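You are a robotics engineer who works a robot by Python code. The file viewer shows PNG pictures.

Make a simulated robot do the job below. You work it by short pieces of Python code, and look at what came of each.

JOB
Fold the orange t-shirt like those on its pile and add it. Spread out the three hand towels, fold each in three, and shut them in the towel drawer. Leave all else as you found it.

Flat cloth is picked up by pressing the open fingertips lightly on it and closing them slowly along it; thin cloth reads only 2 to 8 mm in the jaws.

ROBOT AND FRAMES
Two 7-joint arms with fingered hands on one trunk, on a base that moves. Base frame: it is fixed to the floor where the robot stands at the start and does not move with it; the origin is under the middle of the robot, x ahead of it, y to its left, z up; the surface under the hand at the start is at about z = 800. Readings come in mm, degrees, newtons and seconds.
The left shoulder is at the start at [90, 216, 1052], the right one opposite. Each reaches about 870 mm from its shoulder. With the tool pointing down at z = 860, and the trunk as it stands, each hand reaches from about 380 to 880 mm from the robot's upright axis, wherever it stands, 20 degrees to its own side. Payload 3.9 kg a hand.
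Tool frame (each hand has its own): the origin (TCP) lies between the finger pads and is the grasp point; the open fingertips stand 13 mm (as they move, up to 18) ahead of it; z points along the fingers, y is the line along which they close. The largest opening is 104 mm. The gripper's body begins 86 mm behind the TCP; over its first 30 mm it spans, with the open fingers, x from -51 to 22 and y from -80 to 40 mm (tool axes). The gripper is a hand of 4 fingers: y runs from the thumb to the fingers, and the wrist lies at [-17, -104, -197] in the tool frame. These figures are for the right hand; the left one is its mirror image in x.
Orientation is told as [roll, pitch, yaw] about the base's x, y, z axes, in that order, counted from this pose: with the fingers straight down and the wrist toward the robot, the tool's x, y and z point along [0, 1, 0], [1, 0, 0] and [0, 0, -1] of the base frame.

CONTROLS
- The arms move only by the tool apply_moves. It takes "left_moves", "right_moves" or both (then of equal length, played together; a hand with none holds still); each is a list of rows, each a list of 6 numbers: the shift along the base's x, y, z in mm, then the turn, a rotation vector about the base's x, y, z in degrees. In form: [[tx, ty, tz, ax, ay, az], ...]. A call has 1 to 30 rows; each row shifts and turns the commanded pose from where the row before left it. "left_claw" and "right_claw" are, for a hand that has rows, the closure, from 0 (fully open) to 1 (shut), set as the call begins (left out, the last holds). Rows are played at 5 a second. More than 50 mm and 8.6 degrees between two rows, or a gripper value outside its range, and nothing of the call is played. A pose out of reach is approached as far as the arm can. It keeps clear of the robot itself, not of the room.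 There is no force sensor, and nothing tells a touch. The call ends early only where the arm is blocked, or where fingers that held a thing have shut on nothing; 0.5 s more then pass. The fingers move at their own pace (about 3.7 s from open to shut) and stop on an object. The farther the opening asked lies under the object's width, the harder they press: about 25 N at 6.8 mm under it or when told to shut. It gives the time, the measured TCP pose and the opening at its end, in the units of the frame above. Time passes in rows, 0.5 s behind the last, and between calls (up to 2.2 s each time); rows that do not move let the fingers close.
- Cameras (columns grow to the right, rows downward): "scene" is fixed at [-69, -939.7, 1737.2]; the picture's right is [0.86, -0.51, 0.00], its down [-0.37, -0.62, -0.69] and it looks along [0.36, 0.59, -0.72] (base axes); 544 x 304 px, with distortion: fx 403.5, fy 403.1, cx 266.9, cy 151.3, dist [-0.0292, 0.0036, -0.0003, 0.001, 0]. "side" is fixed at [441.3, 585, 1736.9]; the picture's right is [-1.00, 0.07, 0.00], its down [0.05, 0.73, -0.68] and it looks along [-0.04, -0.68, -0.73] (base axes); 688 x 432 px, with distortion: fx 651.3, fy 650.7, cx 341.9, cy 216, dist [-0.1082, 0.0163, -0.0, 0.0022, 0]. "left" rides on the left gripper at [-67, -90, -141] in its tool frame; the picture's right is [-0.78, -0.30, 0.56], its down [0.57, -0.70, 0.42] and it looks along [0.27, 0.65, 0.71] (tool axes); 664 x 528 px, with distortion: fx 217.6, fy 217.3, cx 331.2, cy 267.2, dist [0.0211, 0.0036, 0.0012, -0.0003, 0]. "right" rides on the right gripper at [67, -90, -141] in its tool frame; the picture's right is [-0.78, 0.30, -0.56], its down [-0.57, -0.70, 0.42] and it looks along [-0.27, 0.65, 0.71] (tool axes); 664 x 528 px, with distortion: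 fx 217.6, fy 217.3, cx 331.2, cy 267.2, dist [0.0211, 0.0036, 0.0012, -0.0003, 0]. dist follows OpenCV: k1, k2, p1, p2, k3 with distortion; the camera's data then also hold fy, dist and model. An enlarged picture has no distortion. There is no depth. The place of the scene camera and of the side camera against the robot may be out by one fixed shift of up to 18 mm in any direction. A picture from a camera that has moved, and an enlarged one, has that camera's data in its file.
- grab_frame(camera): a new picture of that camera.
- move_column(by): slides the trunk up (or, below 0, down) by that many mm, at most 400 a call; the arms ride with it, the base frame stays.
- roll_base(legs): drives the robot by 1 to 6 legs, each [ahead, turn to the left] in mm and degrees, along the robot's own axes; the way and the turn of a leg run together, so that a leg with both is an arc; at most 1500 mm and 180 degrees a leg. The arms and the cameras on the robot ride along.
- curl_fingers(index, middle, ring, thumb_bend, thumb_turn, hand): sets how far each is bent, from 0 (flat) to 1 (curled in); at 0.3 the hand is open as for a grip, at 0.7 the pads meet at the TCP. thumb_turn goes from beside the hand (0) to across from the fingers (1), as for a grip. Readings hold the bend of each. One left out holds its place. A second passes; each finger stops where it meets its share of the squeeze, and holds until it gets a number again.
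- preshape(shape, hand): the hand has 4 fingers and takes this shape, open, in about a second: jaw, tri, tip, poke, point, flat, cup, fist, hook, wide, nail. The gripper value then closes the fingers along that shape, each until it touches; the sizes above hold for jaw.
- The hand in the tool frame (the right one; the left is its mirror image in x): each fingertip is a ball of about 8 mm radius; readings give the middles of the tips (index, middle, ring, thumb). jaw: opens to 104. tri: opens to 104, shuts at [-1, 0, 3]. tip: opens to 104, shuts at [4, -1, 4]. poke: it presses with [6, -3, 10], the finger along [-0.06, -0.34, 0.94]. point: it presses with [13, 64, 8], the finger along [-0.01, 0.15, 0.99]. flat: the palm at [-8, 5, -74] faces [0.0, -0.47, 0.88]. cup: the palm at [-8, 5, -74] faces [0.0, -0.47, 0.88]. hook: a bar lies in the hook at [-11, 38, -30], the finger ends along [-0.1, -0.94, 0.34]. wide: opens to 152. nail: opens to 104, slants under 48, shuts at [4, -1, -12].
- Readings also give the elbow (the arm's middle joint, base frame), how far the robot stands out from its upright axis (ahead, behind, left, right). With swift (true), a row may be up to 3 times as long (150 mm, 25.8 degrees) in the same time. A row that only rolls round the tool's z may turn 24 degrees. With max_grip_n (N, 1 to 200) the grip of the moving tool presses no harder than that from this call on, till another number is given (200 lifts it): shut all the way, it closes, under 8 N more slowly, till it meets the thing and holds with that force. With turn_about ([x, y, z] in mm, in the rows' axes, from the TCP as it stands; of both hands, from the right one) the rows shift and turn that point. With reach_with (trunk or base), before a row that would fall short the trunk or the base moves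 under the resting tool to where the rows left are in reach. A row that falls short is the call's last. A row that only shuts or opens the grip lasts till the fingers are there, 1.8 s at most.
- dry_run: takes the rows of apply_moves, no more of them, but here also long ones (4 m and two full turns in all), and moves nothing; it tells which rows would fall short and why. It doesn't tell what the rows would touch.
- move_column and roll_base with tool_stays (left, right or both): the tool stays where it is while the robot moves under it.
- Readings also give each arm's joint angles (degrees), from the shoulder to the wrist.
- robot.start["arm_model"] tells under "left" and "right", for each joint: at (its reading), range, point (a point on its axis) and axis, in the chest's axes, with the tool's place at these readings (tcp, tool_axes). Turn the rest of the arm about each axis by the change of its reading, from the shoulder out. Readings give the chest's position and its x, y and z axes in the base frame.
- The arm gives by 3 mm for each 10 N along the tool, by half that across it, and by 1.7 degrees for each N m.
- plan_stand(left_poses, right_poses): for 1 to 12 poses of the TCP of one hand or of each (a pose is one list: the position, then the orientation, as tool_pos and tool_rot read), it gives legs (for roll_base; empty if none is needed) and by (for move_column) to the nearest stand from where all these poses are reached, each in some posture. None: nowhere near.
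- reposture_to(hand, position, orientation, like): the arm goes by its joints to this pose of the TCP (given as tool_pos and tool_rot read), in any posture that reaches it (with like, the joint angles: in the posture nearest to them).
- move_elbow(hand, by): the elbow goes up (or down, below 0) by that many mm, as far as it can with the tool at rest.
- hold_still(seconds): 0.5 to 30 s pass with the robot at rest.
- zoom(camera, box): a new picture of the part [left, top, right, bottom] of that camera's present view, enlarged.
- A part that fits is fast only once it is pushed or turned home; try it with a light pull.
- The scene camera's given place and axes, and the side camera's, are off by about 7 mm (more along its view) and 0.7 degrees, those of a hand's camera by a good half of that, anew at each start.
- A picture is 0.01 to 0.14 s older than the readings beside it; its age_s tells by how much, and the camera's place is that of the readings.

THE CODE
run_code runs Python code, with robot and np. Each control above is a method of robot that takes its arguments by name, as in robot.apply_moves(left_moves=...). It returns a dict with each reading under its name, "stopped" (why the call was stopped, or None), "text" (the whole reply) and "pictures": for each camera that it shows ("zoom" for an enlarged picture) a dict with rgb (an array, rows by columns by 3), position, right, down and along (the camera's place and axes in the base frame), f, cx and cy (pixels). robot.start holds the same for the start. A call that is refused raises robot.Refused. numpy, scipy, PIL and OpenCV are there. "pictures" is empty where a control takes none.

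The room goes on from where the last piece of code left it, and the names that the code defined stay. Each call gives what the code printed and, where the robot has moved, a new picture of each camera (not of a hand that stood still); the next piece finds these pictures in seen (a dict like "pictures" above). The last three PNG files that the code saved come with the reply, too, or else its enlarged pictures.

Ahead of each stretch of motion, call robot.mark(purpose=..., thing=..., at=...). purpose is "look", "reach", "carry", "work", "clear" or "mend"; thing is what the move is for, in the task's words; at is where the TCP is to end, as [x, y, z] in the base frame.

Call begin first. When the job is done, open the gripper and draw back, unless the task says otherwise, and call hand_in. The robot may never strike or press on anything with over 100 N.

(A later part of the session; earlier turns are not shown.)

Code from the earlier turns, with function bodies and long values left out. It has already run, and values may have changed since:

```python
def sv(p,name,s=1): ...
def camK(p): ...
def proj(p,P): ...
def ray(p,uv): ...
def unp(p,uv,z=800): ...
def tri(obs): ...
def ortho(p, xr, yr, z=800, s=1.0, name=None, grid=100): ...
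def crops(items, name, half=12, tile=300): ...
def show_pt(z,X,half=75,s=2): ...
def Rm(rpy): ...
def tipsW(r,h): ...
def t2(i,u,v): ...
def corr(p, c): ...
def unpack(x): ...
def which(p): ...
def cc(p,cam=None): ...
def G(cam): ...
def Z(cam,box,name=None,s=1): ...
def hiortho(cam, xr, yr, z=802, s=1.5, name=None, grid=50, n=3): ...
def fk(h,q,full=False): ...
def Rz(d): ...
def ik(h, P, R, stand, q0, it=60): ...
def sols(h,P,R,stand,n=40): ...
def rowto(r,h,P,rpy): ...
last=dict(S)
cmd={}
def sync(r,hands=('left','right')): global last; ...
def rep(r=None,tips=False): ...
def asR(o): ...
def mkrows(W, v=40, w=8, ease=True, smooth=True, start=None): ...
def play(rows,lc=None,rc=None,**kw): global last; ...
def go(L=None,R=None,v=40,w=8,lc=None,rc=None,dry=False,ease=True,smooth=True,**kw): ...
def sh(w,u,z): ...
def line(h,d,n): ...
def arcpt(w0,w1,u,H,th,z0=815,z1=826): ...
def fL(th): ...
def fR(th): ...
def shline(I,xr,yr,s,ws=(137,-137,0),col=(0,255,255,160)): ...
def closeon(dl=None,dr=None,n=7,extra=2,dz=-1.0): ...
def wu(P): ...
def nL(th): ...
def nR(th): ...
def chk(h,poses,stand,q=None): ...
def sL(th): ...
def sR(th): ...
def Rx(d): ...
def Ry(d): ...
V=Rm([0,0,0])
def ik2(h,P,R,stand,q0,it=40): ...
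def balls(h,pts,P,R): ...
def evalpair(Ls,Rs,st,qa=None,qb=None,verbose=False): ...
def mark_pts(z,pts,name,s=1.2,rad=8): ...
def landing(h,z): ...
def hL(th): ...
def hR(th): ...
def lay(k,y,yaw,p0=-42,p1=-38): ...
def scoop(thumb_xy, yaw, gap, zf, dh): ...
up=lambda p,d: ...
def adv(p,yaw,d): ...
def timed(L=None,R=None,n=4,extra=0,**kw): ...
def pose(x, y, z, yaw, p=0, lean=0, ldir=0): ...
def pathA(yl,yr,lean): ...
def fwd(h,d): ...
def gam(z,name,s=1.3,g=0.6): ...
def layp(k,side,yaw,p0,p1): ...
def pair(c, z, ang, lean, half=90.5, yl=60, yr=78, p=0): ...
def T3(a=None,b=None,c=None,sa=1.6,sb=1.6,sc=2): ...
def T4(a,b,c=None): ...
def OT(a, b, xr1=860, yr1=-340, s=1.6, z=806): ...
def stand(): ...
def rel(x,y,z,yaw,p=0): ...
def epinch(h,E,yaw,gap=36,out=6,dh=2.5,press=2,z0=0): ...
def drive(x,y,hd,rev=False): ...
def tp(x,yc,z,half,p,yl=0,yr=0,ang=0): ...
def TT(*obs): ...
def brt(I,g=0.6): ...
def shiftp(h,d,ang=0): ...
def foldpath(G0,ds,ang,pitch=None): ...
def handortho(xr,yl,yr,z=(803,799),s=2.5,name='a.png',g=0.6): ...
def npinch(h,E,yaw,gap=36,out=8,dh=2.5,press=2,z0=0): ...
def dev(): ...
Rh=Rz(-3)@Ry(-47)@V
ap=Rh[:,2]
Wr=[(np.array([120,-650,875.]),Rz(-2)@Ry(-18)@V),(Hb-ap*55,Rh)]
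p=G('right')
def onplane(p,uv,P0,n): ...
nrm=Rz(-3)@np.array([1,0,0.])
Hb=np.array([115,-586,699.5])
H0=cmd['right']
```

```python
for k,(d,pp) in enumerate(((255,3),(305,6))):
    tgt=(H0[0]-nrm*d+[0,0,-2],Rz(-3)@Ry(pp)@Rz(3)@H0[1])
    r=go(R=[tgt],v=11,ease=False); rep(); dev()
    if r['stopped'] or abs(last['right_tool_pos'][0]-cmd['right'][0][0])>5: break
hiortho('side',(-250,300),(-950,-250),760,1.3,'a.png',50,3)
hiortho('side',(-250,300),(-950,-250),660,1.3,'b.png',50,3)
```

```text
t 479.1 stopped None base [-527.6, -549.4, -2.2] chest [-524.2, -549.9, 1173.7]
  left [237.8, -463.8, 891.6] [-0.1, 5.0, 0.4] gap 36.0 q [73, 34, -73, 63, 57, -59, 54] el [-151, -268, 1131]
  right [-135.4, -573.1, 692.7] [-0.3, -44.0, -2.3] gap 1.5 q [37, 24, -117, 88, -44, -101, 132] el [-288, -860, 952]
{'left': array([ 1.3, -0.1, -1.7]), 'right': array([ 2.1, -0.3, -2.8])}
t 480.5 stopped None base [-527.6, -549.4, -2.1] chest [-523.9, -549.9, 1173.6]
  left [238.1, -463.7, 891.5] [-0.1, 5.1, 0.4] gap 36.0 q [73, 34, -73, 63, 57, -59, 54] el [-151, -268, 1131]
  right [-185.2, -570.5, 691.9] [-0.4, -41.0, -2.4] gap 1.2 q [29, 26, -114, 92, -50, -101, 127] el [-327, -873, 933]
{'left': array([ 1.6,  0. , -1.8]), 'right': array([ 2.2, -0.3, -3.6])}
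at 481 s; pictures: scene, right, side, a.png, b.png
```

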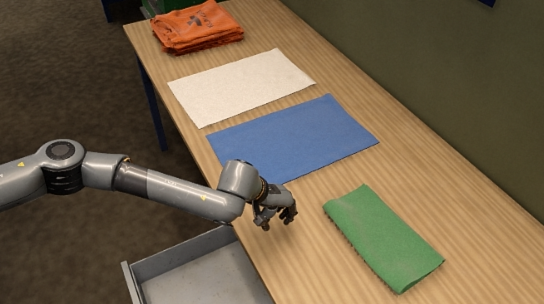

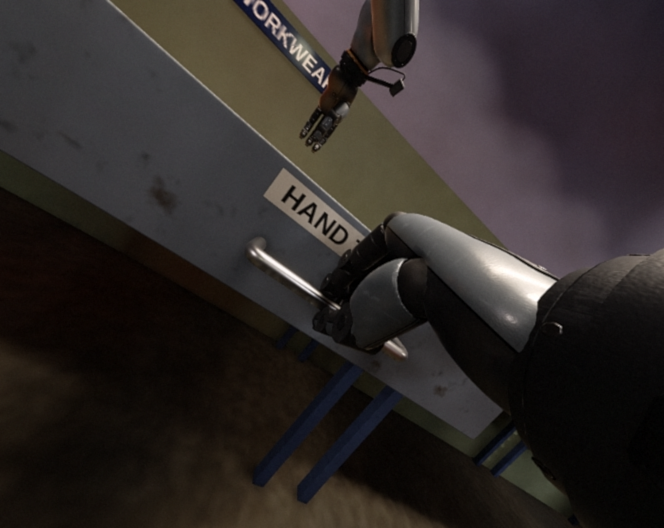

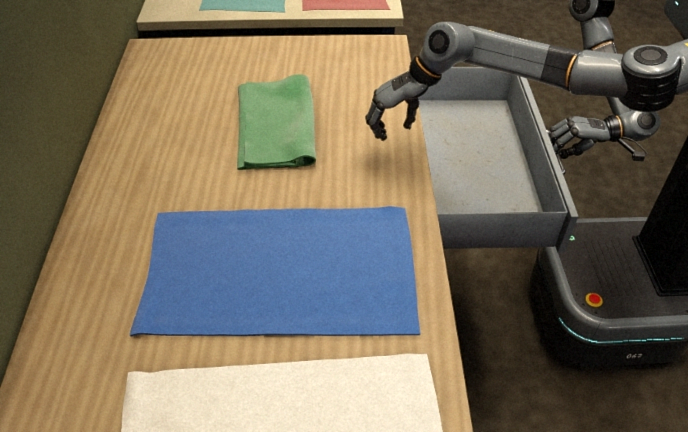

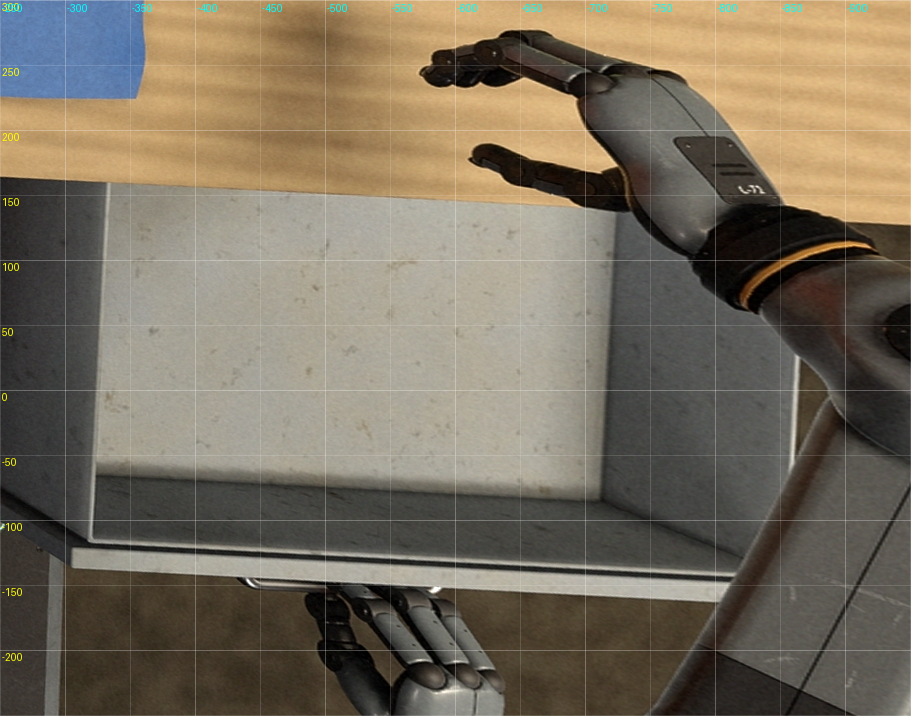

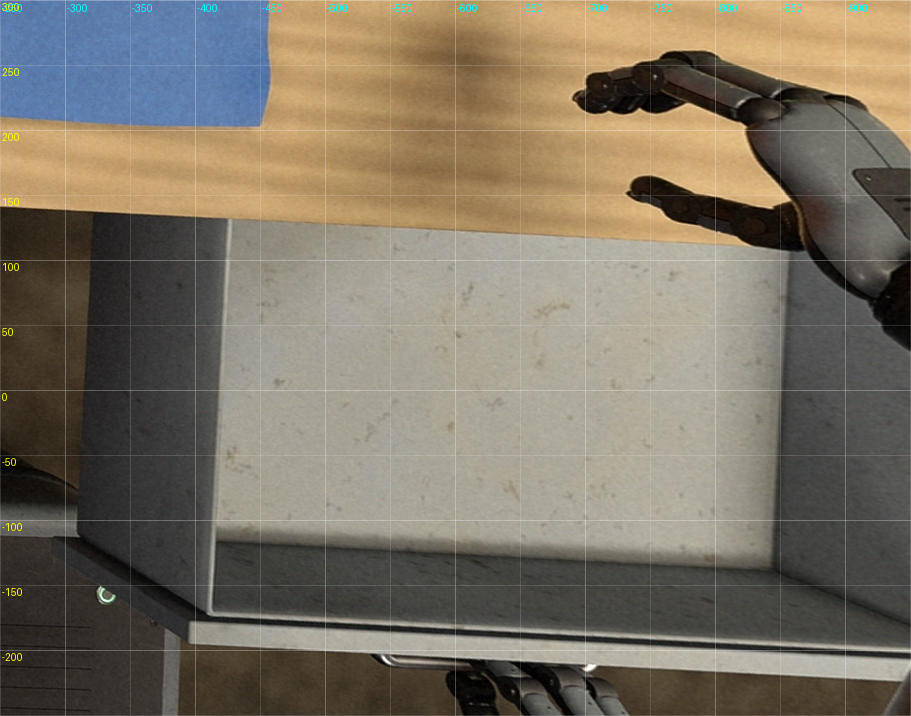

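```python
P,Rr_=cmd['right']; apn=Rr_[:,2]
Wr=[(P-apn*45,Rr_),(np.array([-200,-620,850.]),Rz(-2)@Ry(-25)@V),(np.array([0,-680,895.]),Rz(0)@Ry(-8)@V),(np.array([238,-694,888.]),Rz(0)@Ry(4.5)@V)]
rows,poses=go(R=Wr,v=45,dry=True)
evalpair([cmd['left']]*len(poses['right'][0]),list(zip(*poses['right'])),stand(),last['left_joint angles'],last['right_joint angles'],True)
PS=G('side');PSc=G('scene')
zs=Z('scene',[110,215,290,304],'a.png'); zd=Z('side',[410,50,590,260],'b.png')
```

```text
16 rows: right hand would fall short: row 5, 6, 7, 8, 9, 10, 11, 12, 13, 14 (row 5: the arm would meet the robot's body; short by 31.0 mm and 5.0 degrees; another posture of the arm reaches the last pose; with reach_with the robot looks for a place from which the rows are in reach)
right fingertips at the last pose, as now bent (base frame): [[243.0, -687.0, 885.0], [243.0, -705.0, 885.0], [245.0, -724.0, 887.0], [226.0, -694.0, 887.0]]
 L [ 236 -464  893] [ 67  30 -61  61  48 -64  50] e0 elz1102 | R [-204 -569  709] [  3  30 -88  94 -75 -83 115] e0 elz909 | m32 clr333
 L [ 236 -464  893] [ 67  30 -61  61  48 -64  49] e0 elz1102 | R [-216 -571  747] [  2  33 -88 104 -74 -84 108] e0 elz915 | m31 clr315
 L [ 236 -464  893] [ 67  30 -61  61  48 -64  49] e0 elz1102 | R [-213 -584  787] [  1  38 -86 117 -69 -84  99] e0 elz927 | m27 clr277
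 L [ 236 -464  893] [ 67  30 -61  61  48 -64  49] e0 elz1101 | R [-208 -603  825] [  1  42 -83 128 -62 -84  92] e0 elz940 | m16 clr248
 L [ 236 -464  893] [ 67  30 -61  61  48 -64  49] e0 elz1101 | R [-194 -626  856] [  1  47 -78 139 -50 -84  84] e0 elz954 | m5 clr232
 L [ 236 -464  893] [ 67  30 -61  61  48 -64  49] e0 elz1101 | R [-159 -644  872] [  3  48 -69 142 -36 -84  77] e0 elz961 | m2 clr232
 L [ 236 -464  893] [ 67  30 -60  61  48 -64  49] e0 elz1100 | R [-120 -656  882] [  7  48 -61 142 -23 -83  73] e0 elz966 | m2 clr236
 L [ 236 -464  893] [ 67  30 -60  61  48 -64  49] e0 elz1100 | R [ -79 -667  889] [ 17  52 -58 139  -8 -82  75] e0 elz994 | m5 clr227
 L [ 236 -464  893] [ 67  30 -60  61  47 -64  49] e0 elz1100 | R [ -38 -675  893] [ 28  57 -58 135   5 -79  78] e0 elz1031 | m9 clr199
 L [ 236 -464  893] [ 67  30 -60  61  47 -65  49] e0 elz1100 | R [   5 -680  895] [ 36  58 -59 128  16 -75  76] e0 elz1054 | m16 clr171
 L [ 236 -464  893] [ 67  30 -60  61  47 -65  49] e0 elz1100 | R [  47 -685  895] [ 42  55 -59 119  24 -72  73] e0 elz1064 | m25 clr142
 L [ 236 -464  893] [ 67  30 -60  61  47 -65  49] e0 elz1100 | R [  89 -688  895] [ 48  52 -59 110  30 -70  68] e0 elz1071 | m34 clr120
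 L [ 236 -464  893] [ 66  30 -60  61  47 -65  49] e0 elz1100 | R [ 132 -691  894] [ 53  47 -60  98  36 -68  62] e0 elz1078 | m36 clr92
 L [ 236 -464  893] [ 66  30 -60  61  47 -65  49] e0 elz1100 | R [ 174 -693  892] [ 58  42 -60  85  42 -65  56] e0 elz1086 | m36 clr59
 L [ 236 -464  893] [ 66  30 -60  61  47 -65  49] e0 elz1100 | R [ 217 -694  890] [ 64  34 -61  68  47 -62  48] e0 elz1096 | m36 clr39
 L [ 236 -464  893] [ 66  30 -60  61  47 -65  49] e0 elz1099 | R [ 238 -694  888] [ 67  29 -61  57  50 -61  42] e0 elz1102 | m32 clr36
at 481 s; pictures: scene, side, a.png, b.png
```

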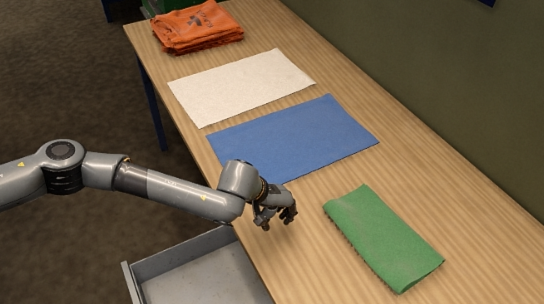

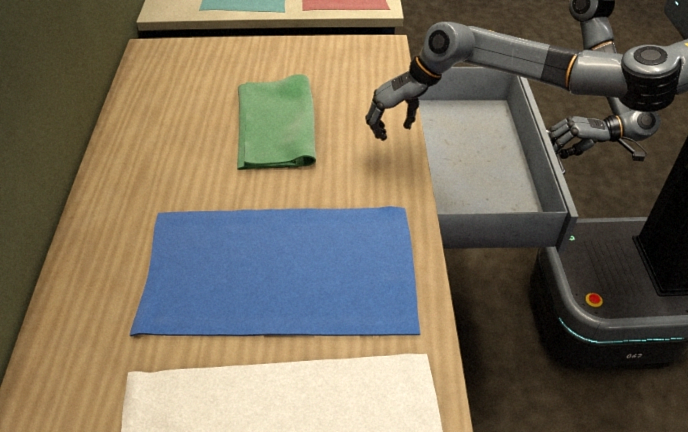

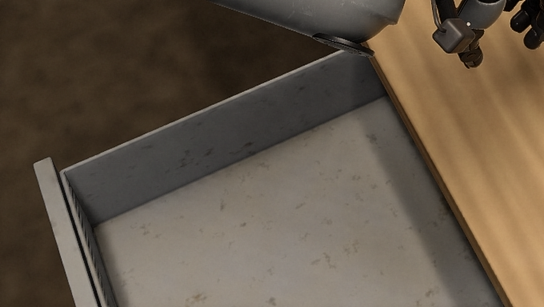

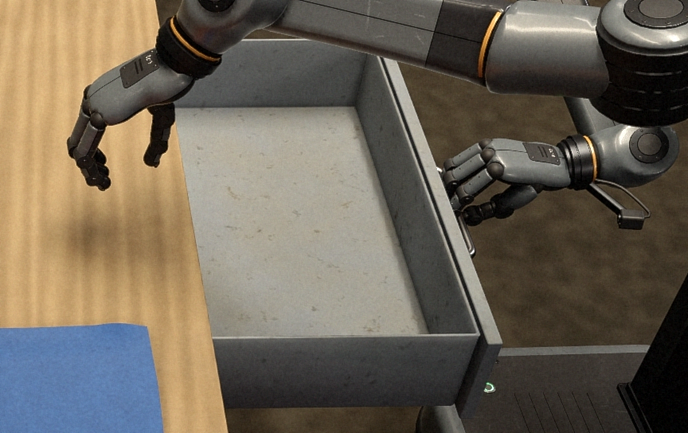

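```python
T1,e=tri([(zs,(65,172)),(zd,(476,336))]); print('top inner corner',T1,e)
for z_ in (640,650,660,670): print(z_,unp(zs,(94,226),z_), unp(zd,(355,107),z_), unp(zd,(427,333),z_))
Wr=[(P-apn*42,Rr_),(np.array([-190,-595,792.]),Rz(-2)@Ry(-33)@V),(np.array([-110,-635,822.]),Rz(-2)@Ry(-22)@V),(np.array([60,-682,868.]),Rz(0)@Ry(-6)@V),(np.array([238,-694,888.]),Rz(0)@Ry(4.5)@V)]
rows,poses=go(R=Wr,v=45,dry=True)
print(np.round(poses['right'][0]))
```

```text
top inner corner [-110.3 -313.9  763.4] [0.3, 0.3]
640 [[-108.8 -303.6  640. ]] [[-148.9 -867.8  640. ]] [[-124.  -435.4  640. ]]
650 [[-108.5 -309.4  650. ]] [[-143.6 -854.6  650. ]] [[-119.  -426.2  650. ]]
660 [[-108.2 -315.2  660. ]] [[-138.3 -841.4  660. ]] [[-113.9 -417.   660. ]]
670 [[-107.8 -321.   670. ]] [[-133.  -828.3  670. ]] [[-108.8 -407.7  670. ]]
14 rows: every row is in reach
right fingertips at the last pose, as now bent (base frame): [[243.0, -688.0, 885.0], [243.0, -706.0, 885.0], [245.0, -725.0, 887.0], [226.0, -695.0, 887.0]]
[[-205. -569.  709.]
 [-211. -573.  749.]
 [-195. -591.  786.]
 [-162. -612.  807.]
 [-123. -630.  818.]
 [ -83. -645.  831.]
 [ -43. -659.  843.]
 [  -2. -670.  855.]
 [  40. -679.  865.]
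 [  84. -685.  872.]
 [ 128. -689.  878.]
 [ 172. -692.  883.]
 [ 216. -694.  887.]
 [ 238. -694.  888.]]
at 481 s; pictures: scene, side
```

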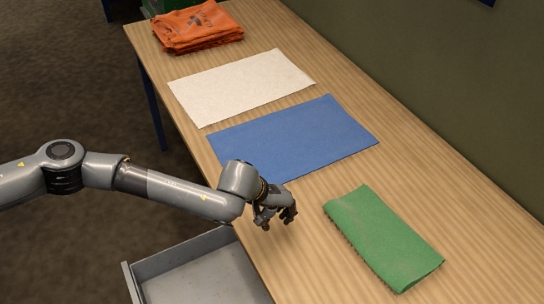

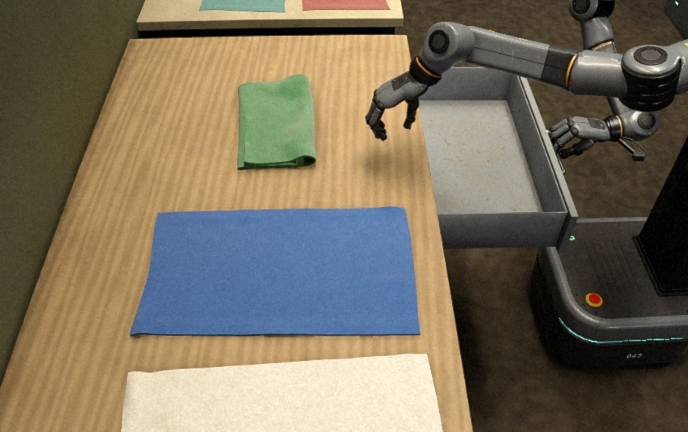

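```python
robot.mark(purpose='clear',thing='towel drawer: handle',at=[-212,-570,724])
play({'right':line('right',[0,0,2],5)},rc=1-44/104)
robot.mark(purpose='reach',thing='folded green hand towel',at=[552,-592,820])
go(R=Wr,v=45); rep()
r=robot.roll_base(legs=[[318,0]]); sync(r); rep()
handortho((440,680),(-620,-380),(-800,-560),(815,811))
hiortho('side',(300,650),(-800,-400),812,1.8,'b.png',50,3)
```

```text
t 486.4 stopped None base [-527.6, -549.4, -2.1] chest [-525.1, -550.5, 1174.0]
  left [237.2, -464.1, 892.5] [-0.1, 5.0, 0.4] gap 36.0 q [73, 34, -73, 63, 57, -59, 54] el [-151, -268, 1131]
  right [238.2, -694.6, 887.9] [0.1, 4.8, 0.1] gap 45.0 q [72, 32, -71, 59, 58, -57, 46] el [-171, -852, 1124]
t 489.1 stopped None base [-209.1, -561.2, -1.7] chest [-209.7, -560.3, 1174.0]
  left [551.9, -470.8, 891.4] [-0.1, 5.1, 0.6] gap 36.0 q [73, 34, -73, 63, 57, -59, 54] el [162, -277, 1131]
  right [553.7, -701.2, 886.4] [0.0, 4.6, 0.3] gap 45.0 q [71, 32, -71, 60, 57, -57, 46] el [144, -861, 1124]
at 489 s; pictures: scene, right, left, side, a.png, b.png
```

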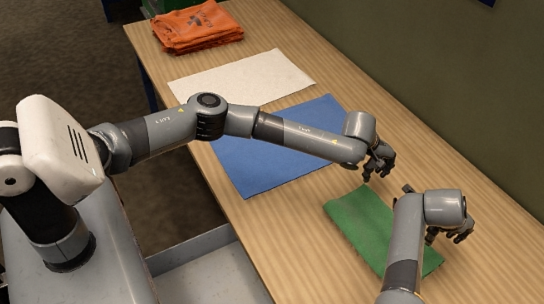

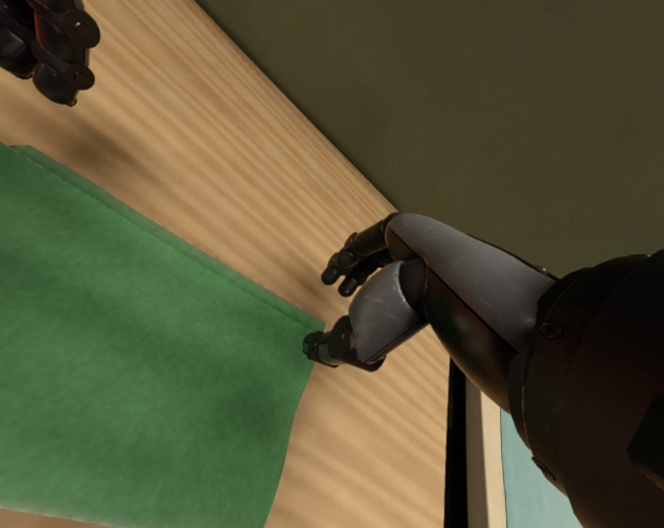

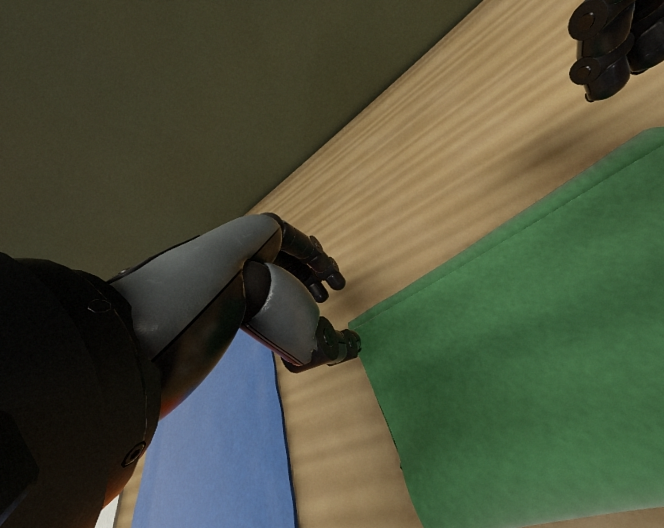

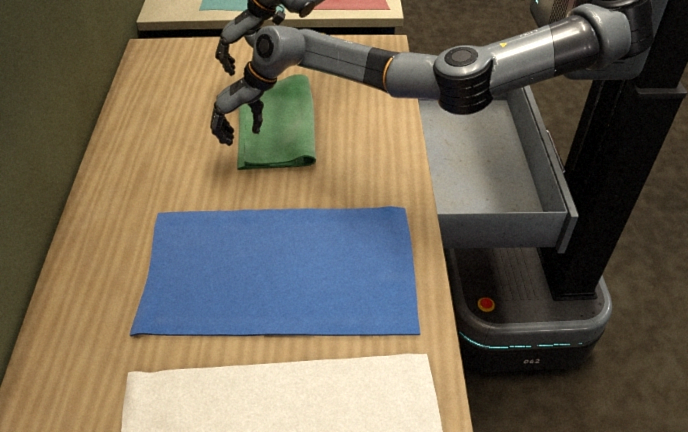

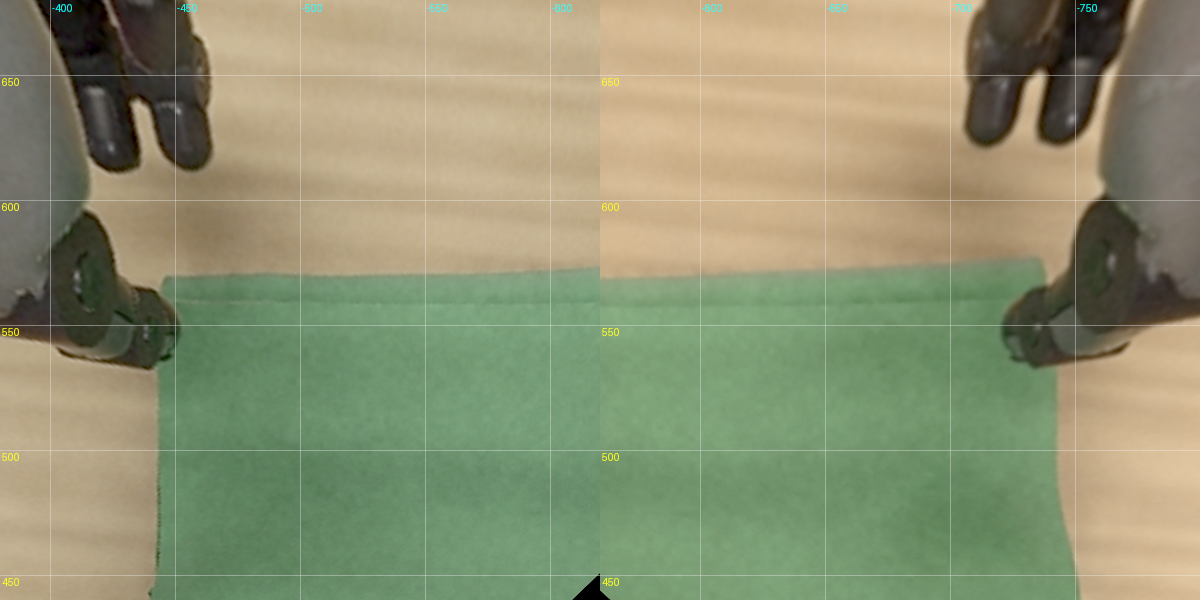

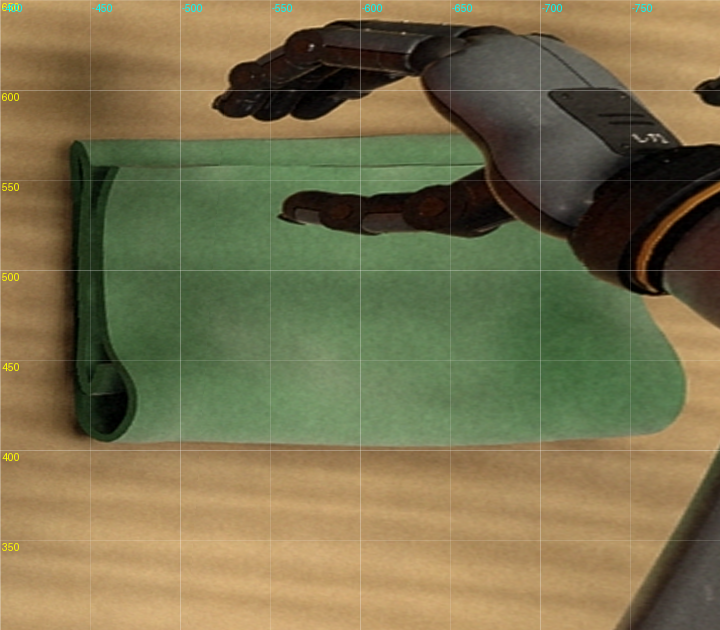

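```python
PL=epinch('left',(572,-479),0.5,gap=48,out=10,dh=6); PR=epinch('right',(577,-709),0.5,gap=48,out=10,dh=6)
print(PL[0],PR[0])
go(L=[up(PL,25),PL],R=[up(PR,25),PR],v=17,lc=1-48/104,rc=1-48/104); rep(tips=True); dev()
Z('side',[200,60,350,190],'a.png')
```

```text
[ 550.14 -479.19  816.59] [ 555.14 -709.19  812.09]
t 490.7 stopped None base [-209.1, -561.2, -1.7] chest [-212.0, -560.2, 1174.2]
  left [548.7, -479.5, 821.0] [0.1, 4.4, 0.7] gap 47.8 q [68, 27, -76, 55, 52, -52, 56] el [157, -300, 1096]
     bend [0.51, 0.52, 0.52, 0.51, 1.0] tips [[-10.1, 32.1, 3.9], [11.6, 31.8, 4.2], [32.2, 32.2, -0.4], [-0.1, -32.2, 3.2]] cmd [ 550.1 -479.2  816.6]
  right [553.6, -709.2, 815.2] [-0.1, 4.6, 0.3] gap 48.0 q [67, 26, -72, 49, 55, -49, 44] el [140, -838, 1091]
     bend [0.52, 0.52, 0.52, 0.51, 1.0] tips [[10.1, 31.9, 4.2], [-11.4, 31.3, 4.3], [-32.8, 32.2, 0.4], [0.5, -31.9, 2.9]] cmd [ 555.1 -709.2  812.1]
{'left': array([-1.4, -0.3,  4.4]), 'right': array([-1.5, -0. ,  3.1])}
at 491 s; pictures: scene, right, left, side, a.png
```

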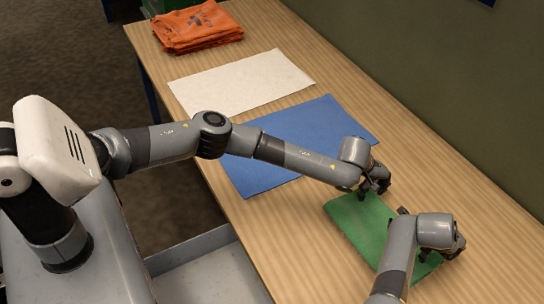

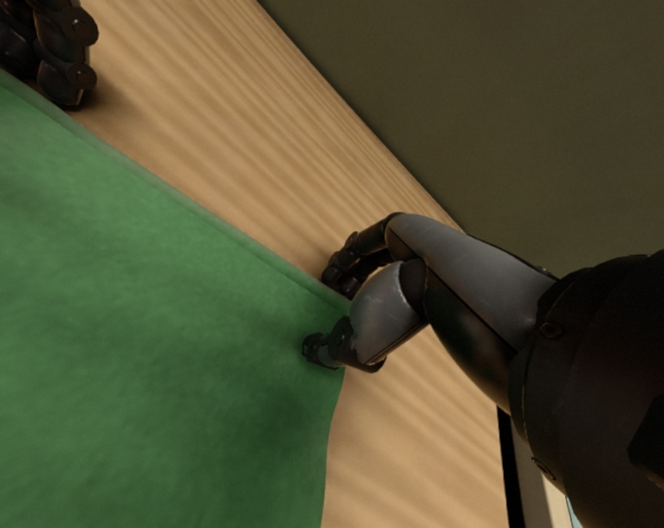

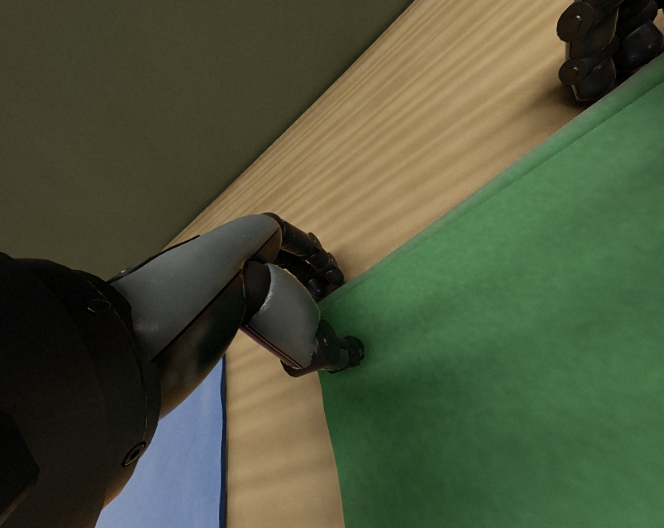

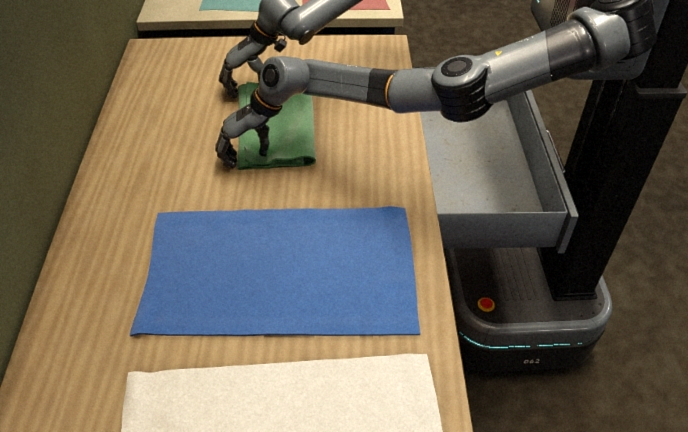

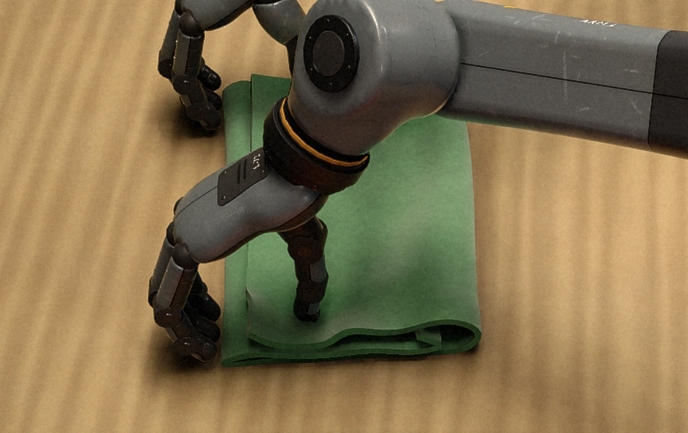

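```python
closeon(-17,-17,n=8,extra=2,dz=0); rep(tips=True)
robot.mark(purpose='carry',thing='folded green hand towel',at=[50,-590,680])
G0={h:cmd[h] for h in cmd}
W=foldpath(G0,[(-14,0,50,-6)],0)
go(L=W['left'],R=W['right'],v=18); rep()
Z('side',[200,60,350,190],'a.png')
```

```text
t 493.2 stopped None base [-209.1, -561.2, -1.7] chest [-212.4, -560.2, 1174.1]
  left [532.5, -481.1, 822.4] [-0.1, 4.0, 0.5] gap 1.2 q [66, 31, -75, 63, 49, -54, 60] el [152, -280, 1093]
     bend [0.7, 0.7, 0.71, 0.65, 1.0] tips [[-6.8, 6.7, 4.2], [11.1, 6.1, 3.7], [29.7, 1.5, 0.9], [1.4, -15.3, 2.8]] cmd [ 533.1 -479.3  816.6]
  right [537.6, -708.0, 817.1] [0.1, 4.2, 0.4] gap 2.0 q [65, 31, -72, 58, 52, -51, 49] el [133, -863, 1088]
     bend [0.7, 0.7, 0.71, 0.66, 1.0] tips [[7.0, 8.9, 3.7], [-11.7, 6.8, 5.6], [-30.3, 2.6, 1.2], [-0.4, -12.4, 3.6]] cmd [ 538.1 -709.3  812.1]
t 494.5 stopped None base [-209.2, -561.2, -1.7] chest [-210.7, -560.0, 1174.2]
  left [518.7, -478.9, 867.7] [-0.1, -1.7, 0.6] gap 0.0 q [66, 40, -75, 79, 41, -58, 69] el [144, -237, 1110]
  right [523.5, -708.9, 862.7] [0.0, -2.0, 0.4] gap 0.0 q [63, 41, -71, 76, 42, -53, 60] el [117, -912, 1100]
at 495 s; pictures: scene, right, left, side, a.png
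```

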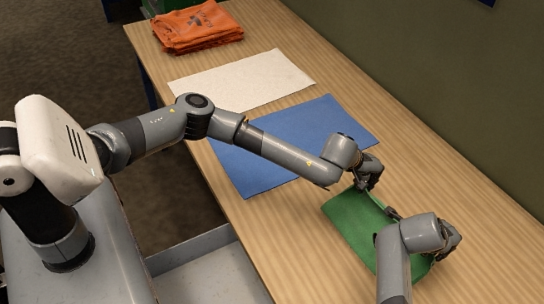

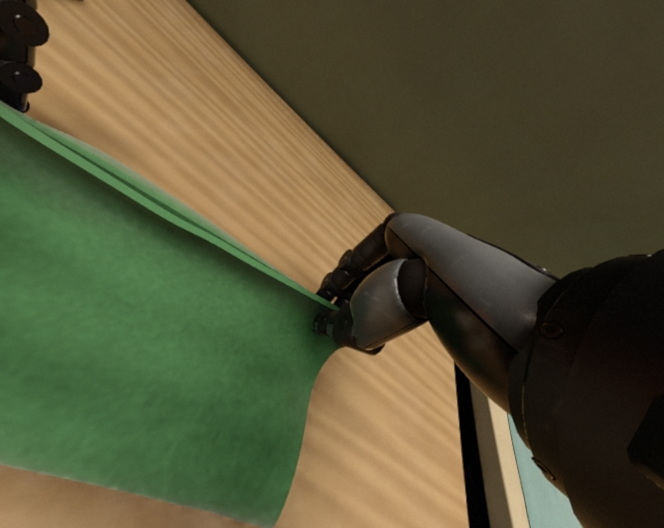

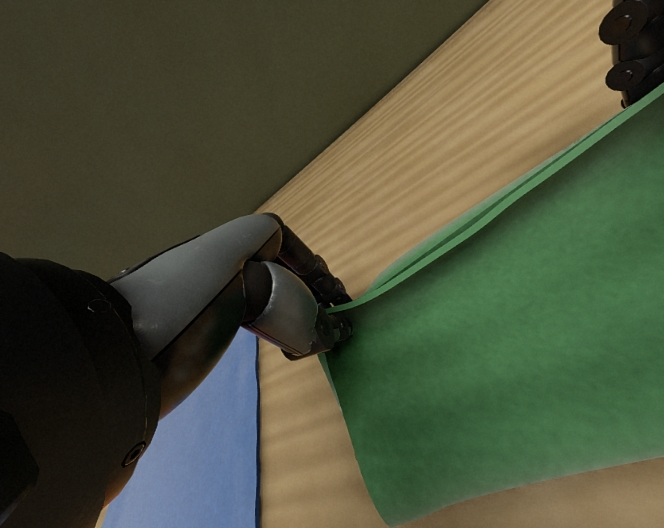

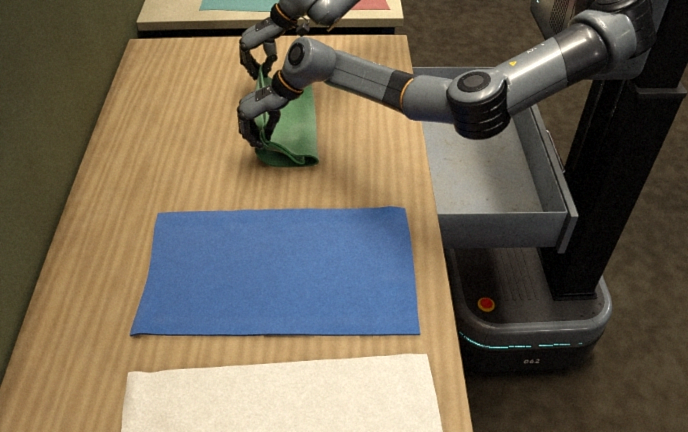

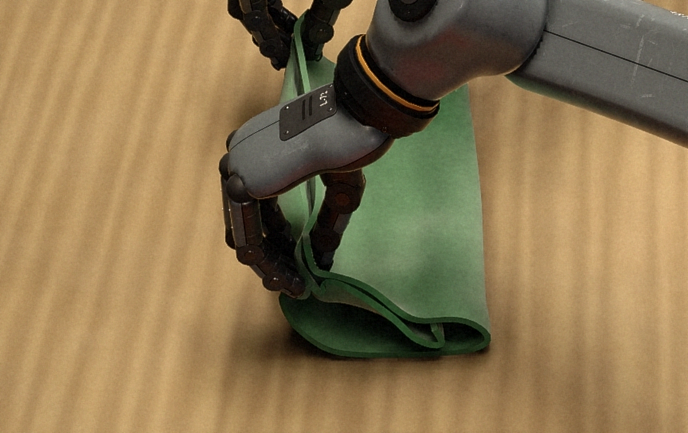

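```python
z=Z('side',[245,125,325,175]); gam(z,'a.png',1.3,0.6)
z=Z('scene',[390,225,470,295]); gam(z,'b.png',1.3,0.6)
z=Z('left',[290,230,450,380]); gam(z,'c.png',1.2,0.55)
```

```text
at 495 s; pictures: a.png, b.png, c.png
```

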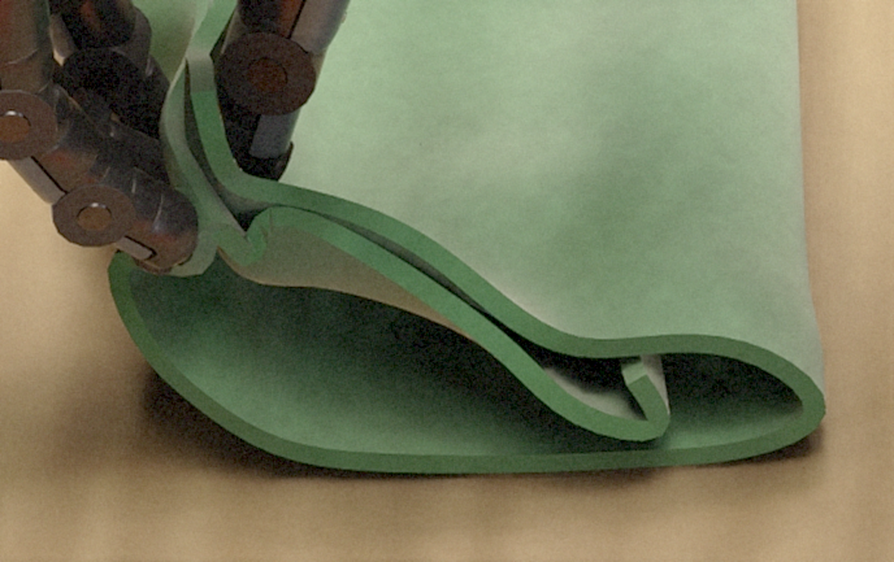

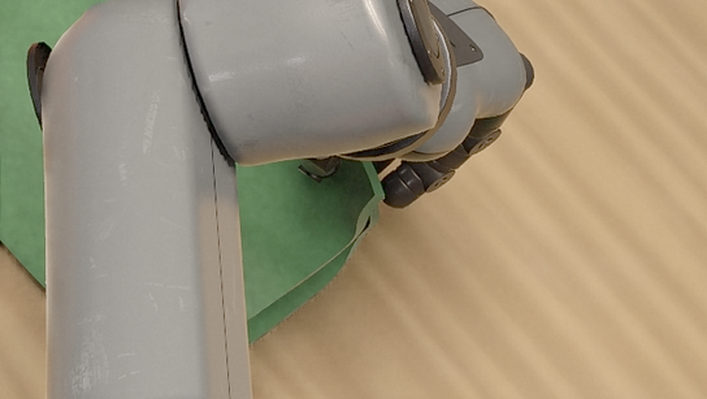

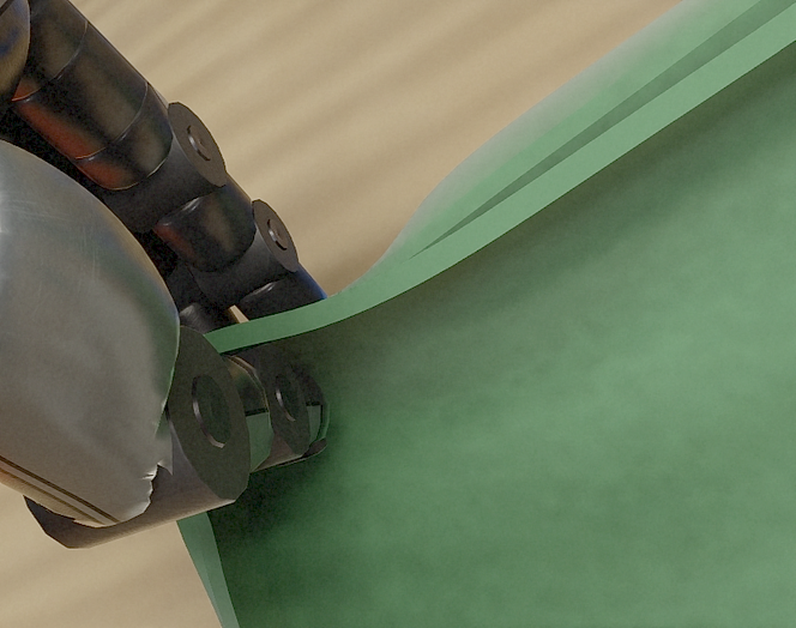

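```python
W=foldpath(G0,[(-55,0,125,-11),(-115,0,188,-14)],0)
go(L=W['left'],R=W['right'],v=28,dry=True)
go(L=W['left'],R=W['right'],v=28); rep()
z=Z('side',[220,30,400,190]); gam(z,'a.png',1.2,0.7)
st=(-530,-551,-2,1174)
PP=[tp(20,-588,950,115,-10,0,0,-3),tp(-65,-585,850,115,-10,0,0,-3),tp(0,-588,750,115,-8,0,0,-3),tp(55,-591,680,115,0,0,0,-3)]
evalpair([p[0] for p in PP],[p[1] for p in PP],st,last['left_joint angles'],last['right_joint angles'],True)
```

```text
8 rows: every row is in reach
left fingertips at the last pose, as now bent (base frame): [[423.0, -487.0, 1001.0], [422.0, -469.0, 1001.0], [418.0, -451.0, 1004.0], [404.0, -479.0, 1000.0]]
right fingertips at the last pose, as now bent (base frame): [[430.0, -702.0, 998.0], [429.0, -720.0, 997.0], [425.0, -739.0, 1001.0], [410.0, -710.0, 996.0]]
t 496.7 stopped None base [-209.1, -561.2, -1.7] chest [-210.3, -559.9, 1173.1]
  left [417.9, -479.2, 1005.4] [-0.2, -9.8, 0.6] gap 0.0 q [67, 60, -68, 117, 37, -75, 81] el [107, -159, 1161]
  right [422.4, -709.1, 1000.7] [-0.1, -9.5, 0.3] gap 0.0 q [61, 63, -62, 116, 39, -69, 72] el [64, -996, 1149]
 L [  26 -473  950] [ 47  59 -61 129  22 -80  79] e0 elz1089 | R [  14 -703  950] [ 43  65 -57 132  23 -77  79] e0 elz1098 | m12 clr36
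 L [ -59 -470  850] [ 27  56 -67 133  -2 -78  84] e0 elz1023 | R [ -71 -700  850] [ 23  63 -64 136  -2 -75  85] e0 elz1041 | m8 clr36
 L [   6 -473  750] [ 29  47 -70 109  -3 -63  85] e0 elz996 | R [  -6 -703  750] [ 26  52 -68 111  -3 -61  86] e0 elz1006 | m33 clr36
 L [  61 -476  680] [ 35  36 -70  86  10 -54  77] e0 elz982 | R [  49 -706  680] [ 33  41 -69  89  10 -52  77] e0 elz989 | m55 clr36
at 497 s; pictures: scene, right, left, side, a.png
```

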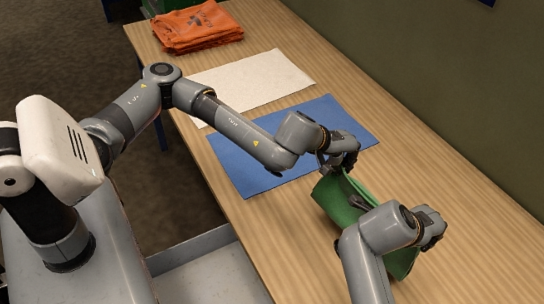

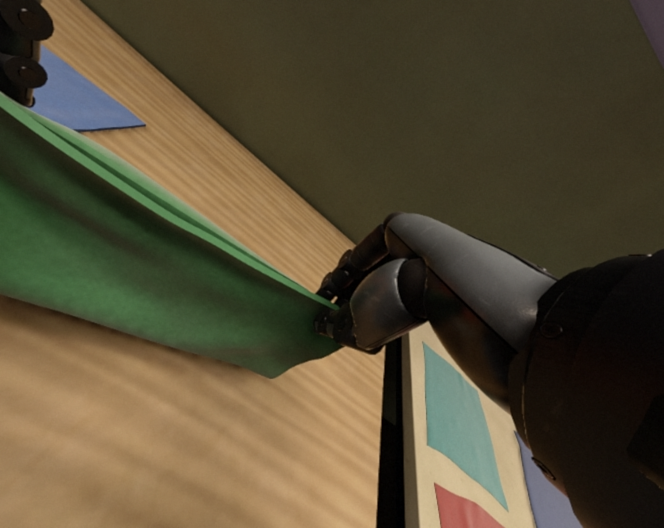

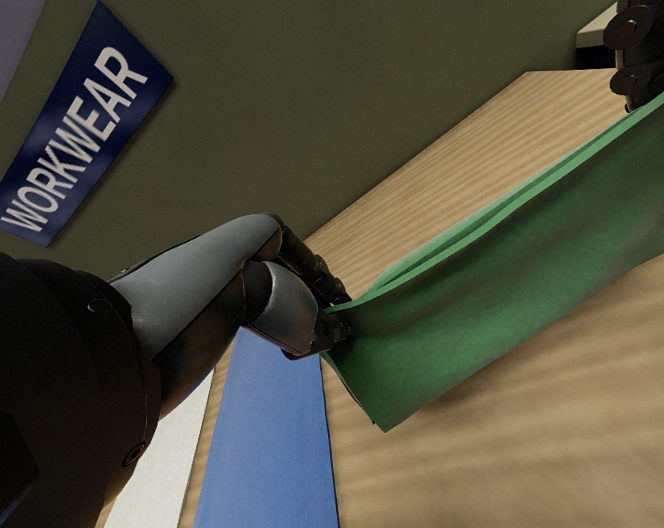

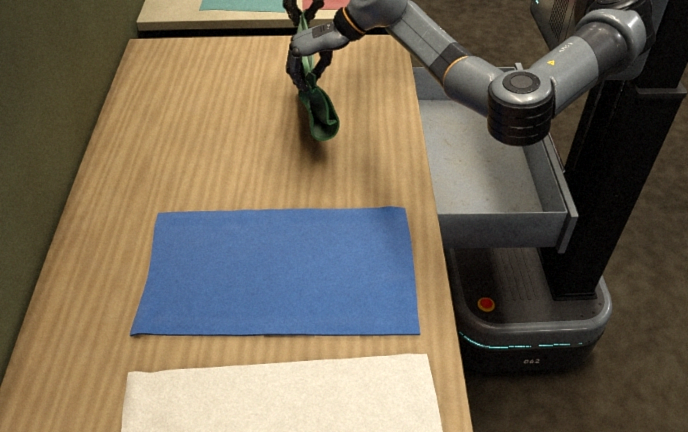

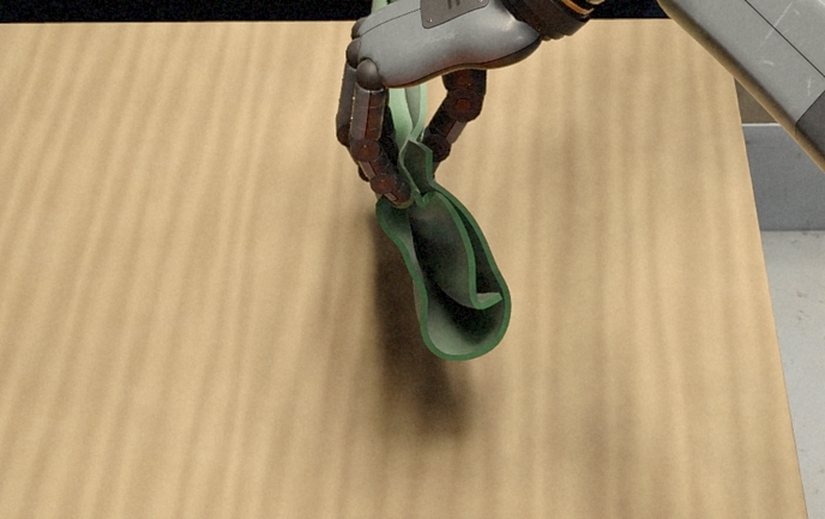

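```python
r=robot.roll_base(legs=[[-322,0]]); sync(r); rep()
z=Z('side',[400,20,580,200]); gam(z,'a.png',1.2,0.7)
z2=Z('scene',[150,180,330,304]); gam(z2,'b.png',1.4,0.7)
```

```text
t 500.4 stopped None base [-533.4, -551.7, -1.6] chest [-532.5, -550.8, 1173.2]
  left [95.3, -467.7, 1006.0] [-0.2, -9.9, 0.7] gap 0.0 q [67, 60, -68, 117, 37, -75, 81] el [-215, -148, 1161]
  right [100.9, -697.7, 1001.6] [-0.2, -9.6, 0.5] gap 0.0 q [61, 63, -62, 116, 39, -69, 72] el [-255, -986, 1149]
at 501 s; pictures: scene, right, left, side, a.png, b.png
```

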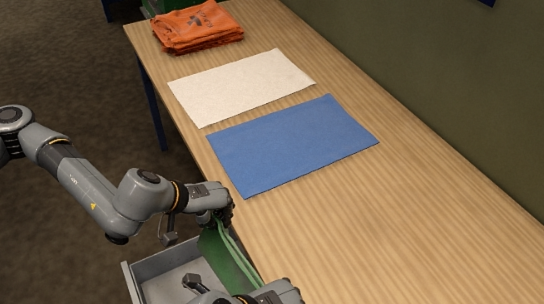

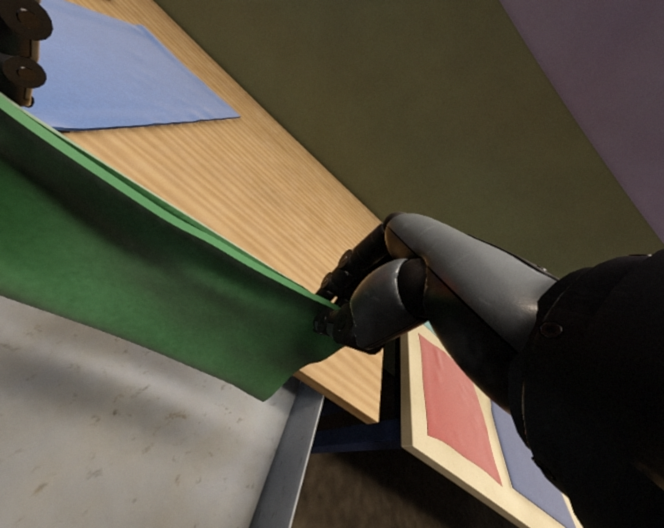

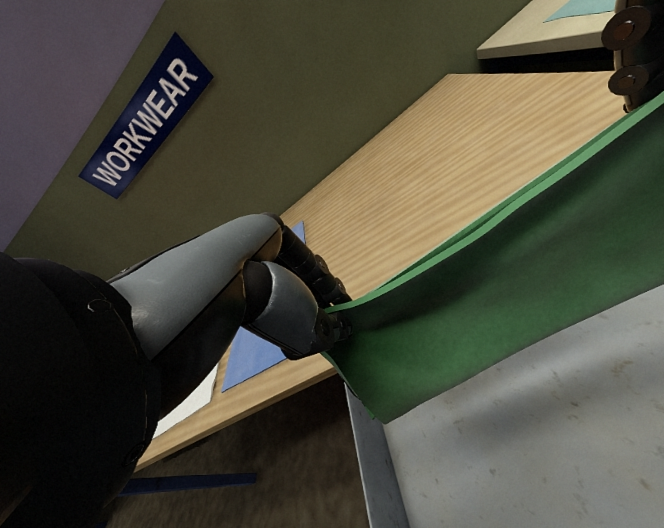

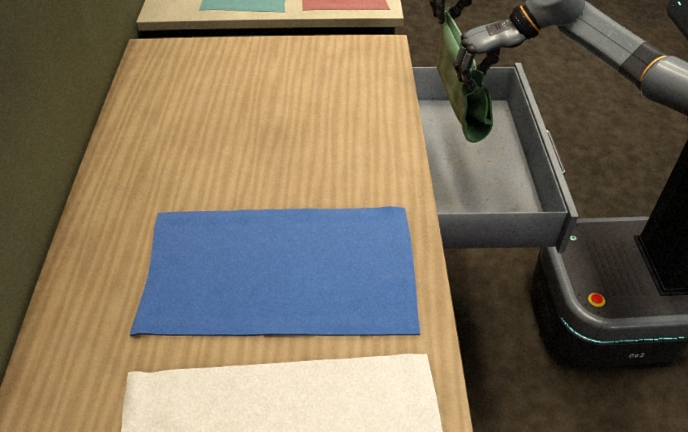

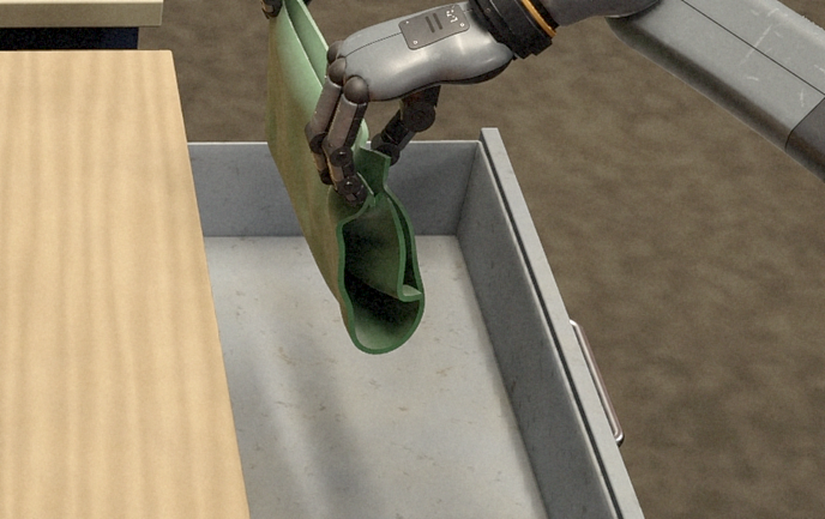

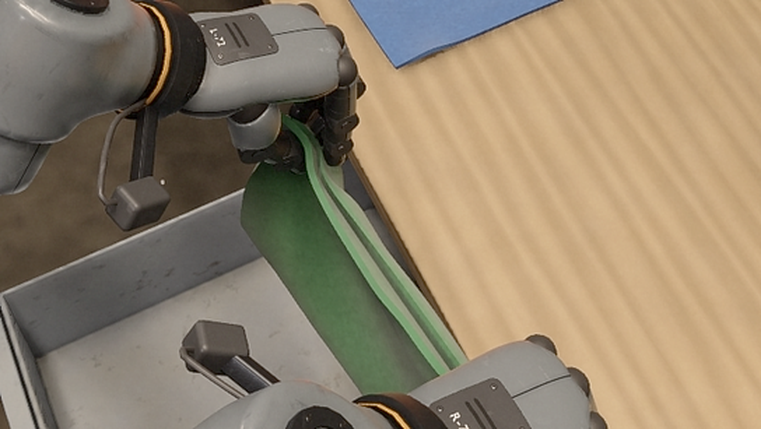

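```python
for uv in [(375,352),(422,305),(345,315),(340,228)]: print(onplane(z,np.array(uv)/1.2,[0,-433,0],np.array([0,1,0.])).round())
def dp(x,z,p,yc=None,half=115,ang=-3,dzr=-4.5):
    yc=-585-0.052*(x+50) if yc is None else yc
    a,b=tp(x,yc,z,half,p,0,0,ang); return a,up(b,dzr)
def gop(PP,**kw): return go(L=[p[0] for p in PP],R=[p[1] for p in PP],**kw)
PP=[dp(10,945,-10),dp(-48,860,-10),dp(-52,815,-10)]
gop(PP,v=30,dry=True)
```

```text
[  67. -433.  868.]
[  39. -433.  910.]
[  94. -433.  904.]
[ 110. -433.  981.]
10 rows: every row is in reach
left fingertips at the last pose, as now bent (base frame): [[-40.0, -478.0, 810.0], [-39.0, -460.0, 810.0], [-43.0, -442.0, 813.0], [-58.0, -468.0, 809.0]]
right fingertips at the last pose, as now bent (base frame): [[-48.0, -693.0, 806.0], [-51.0, -711.0, 806.0], [-57.0, -730.0, 809.0], [-69.0, -700.0, 805.0]]
at 503 s; pictures: scene, side
```

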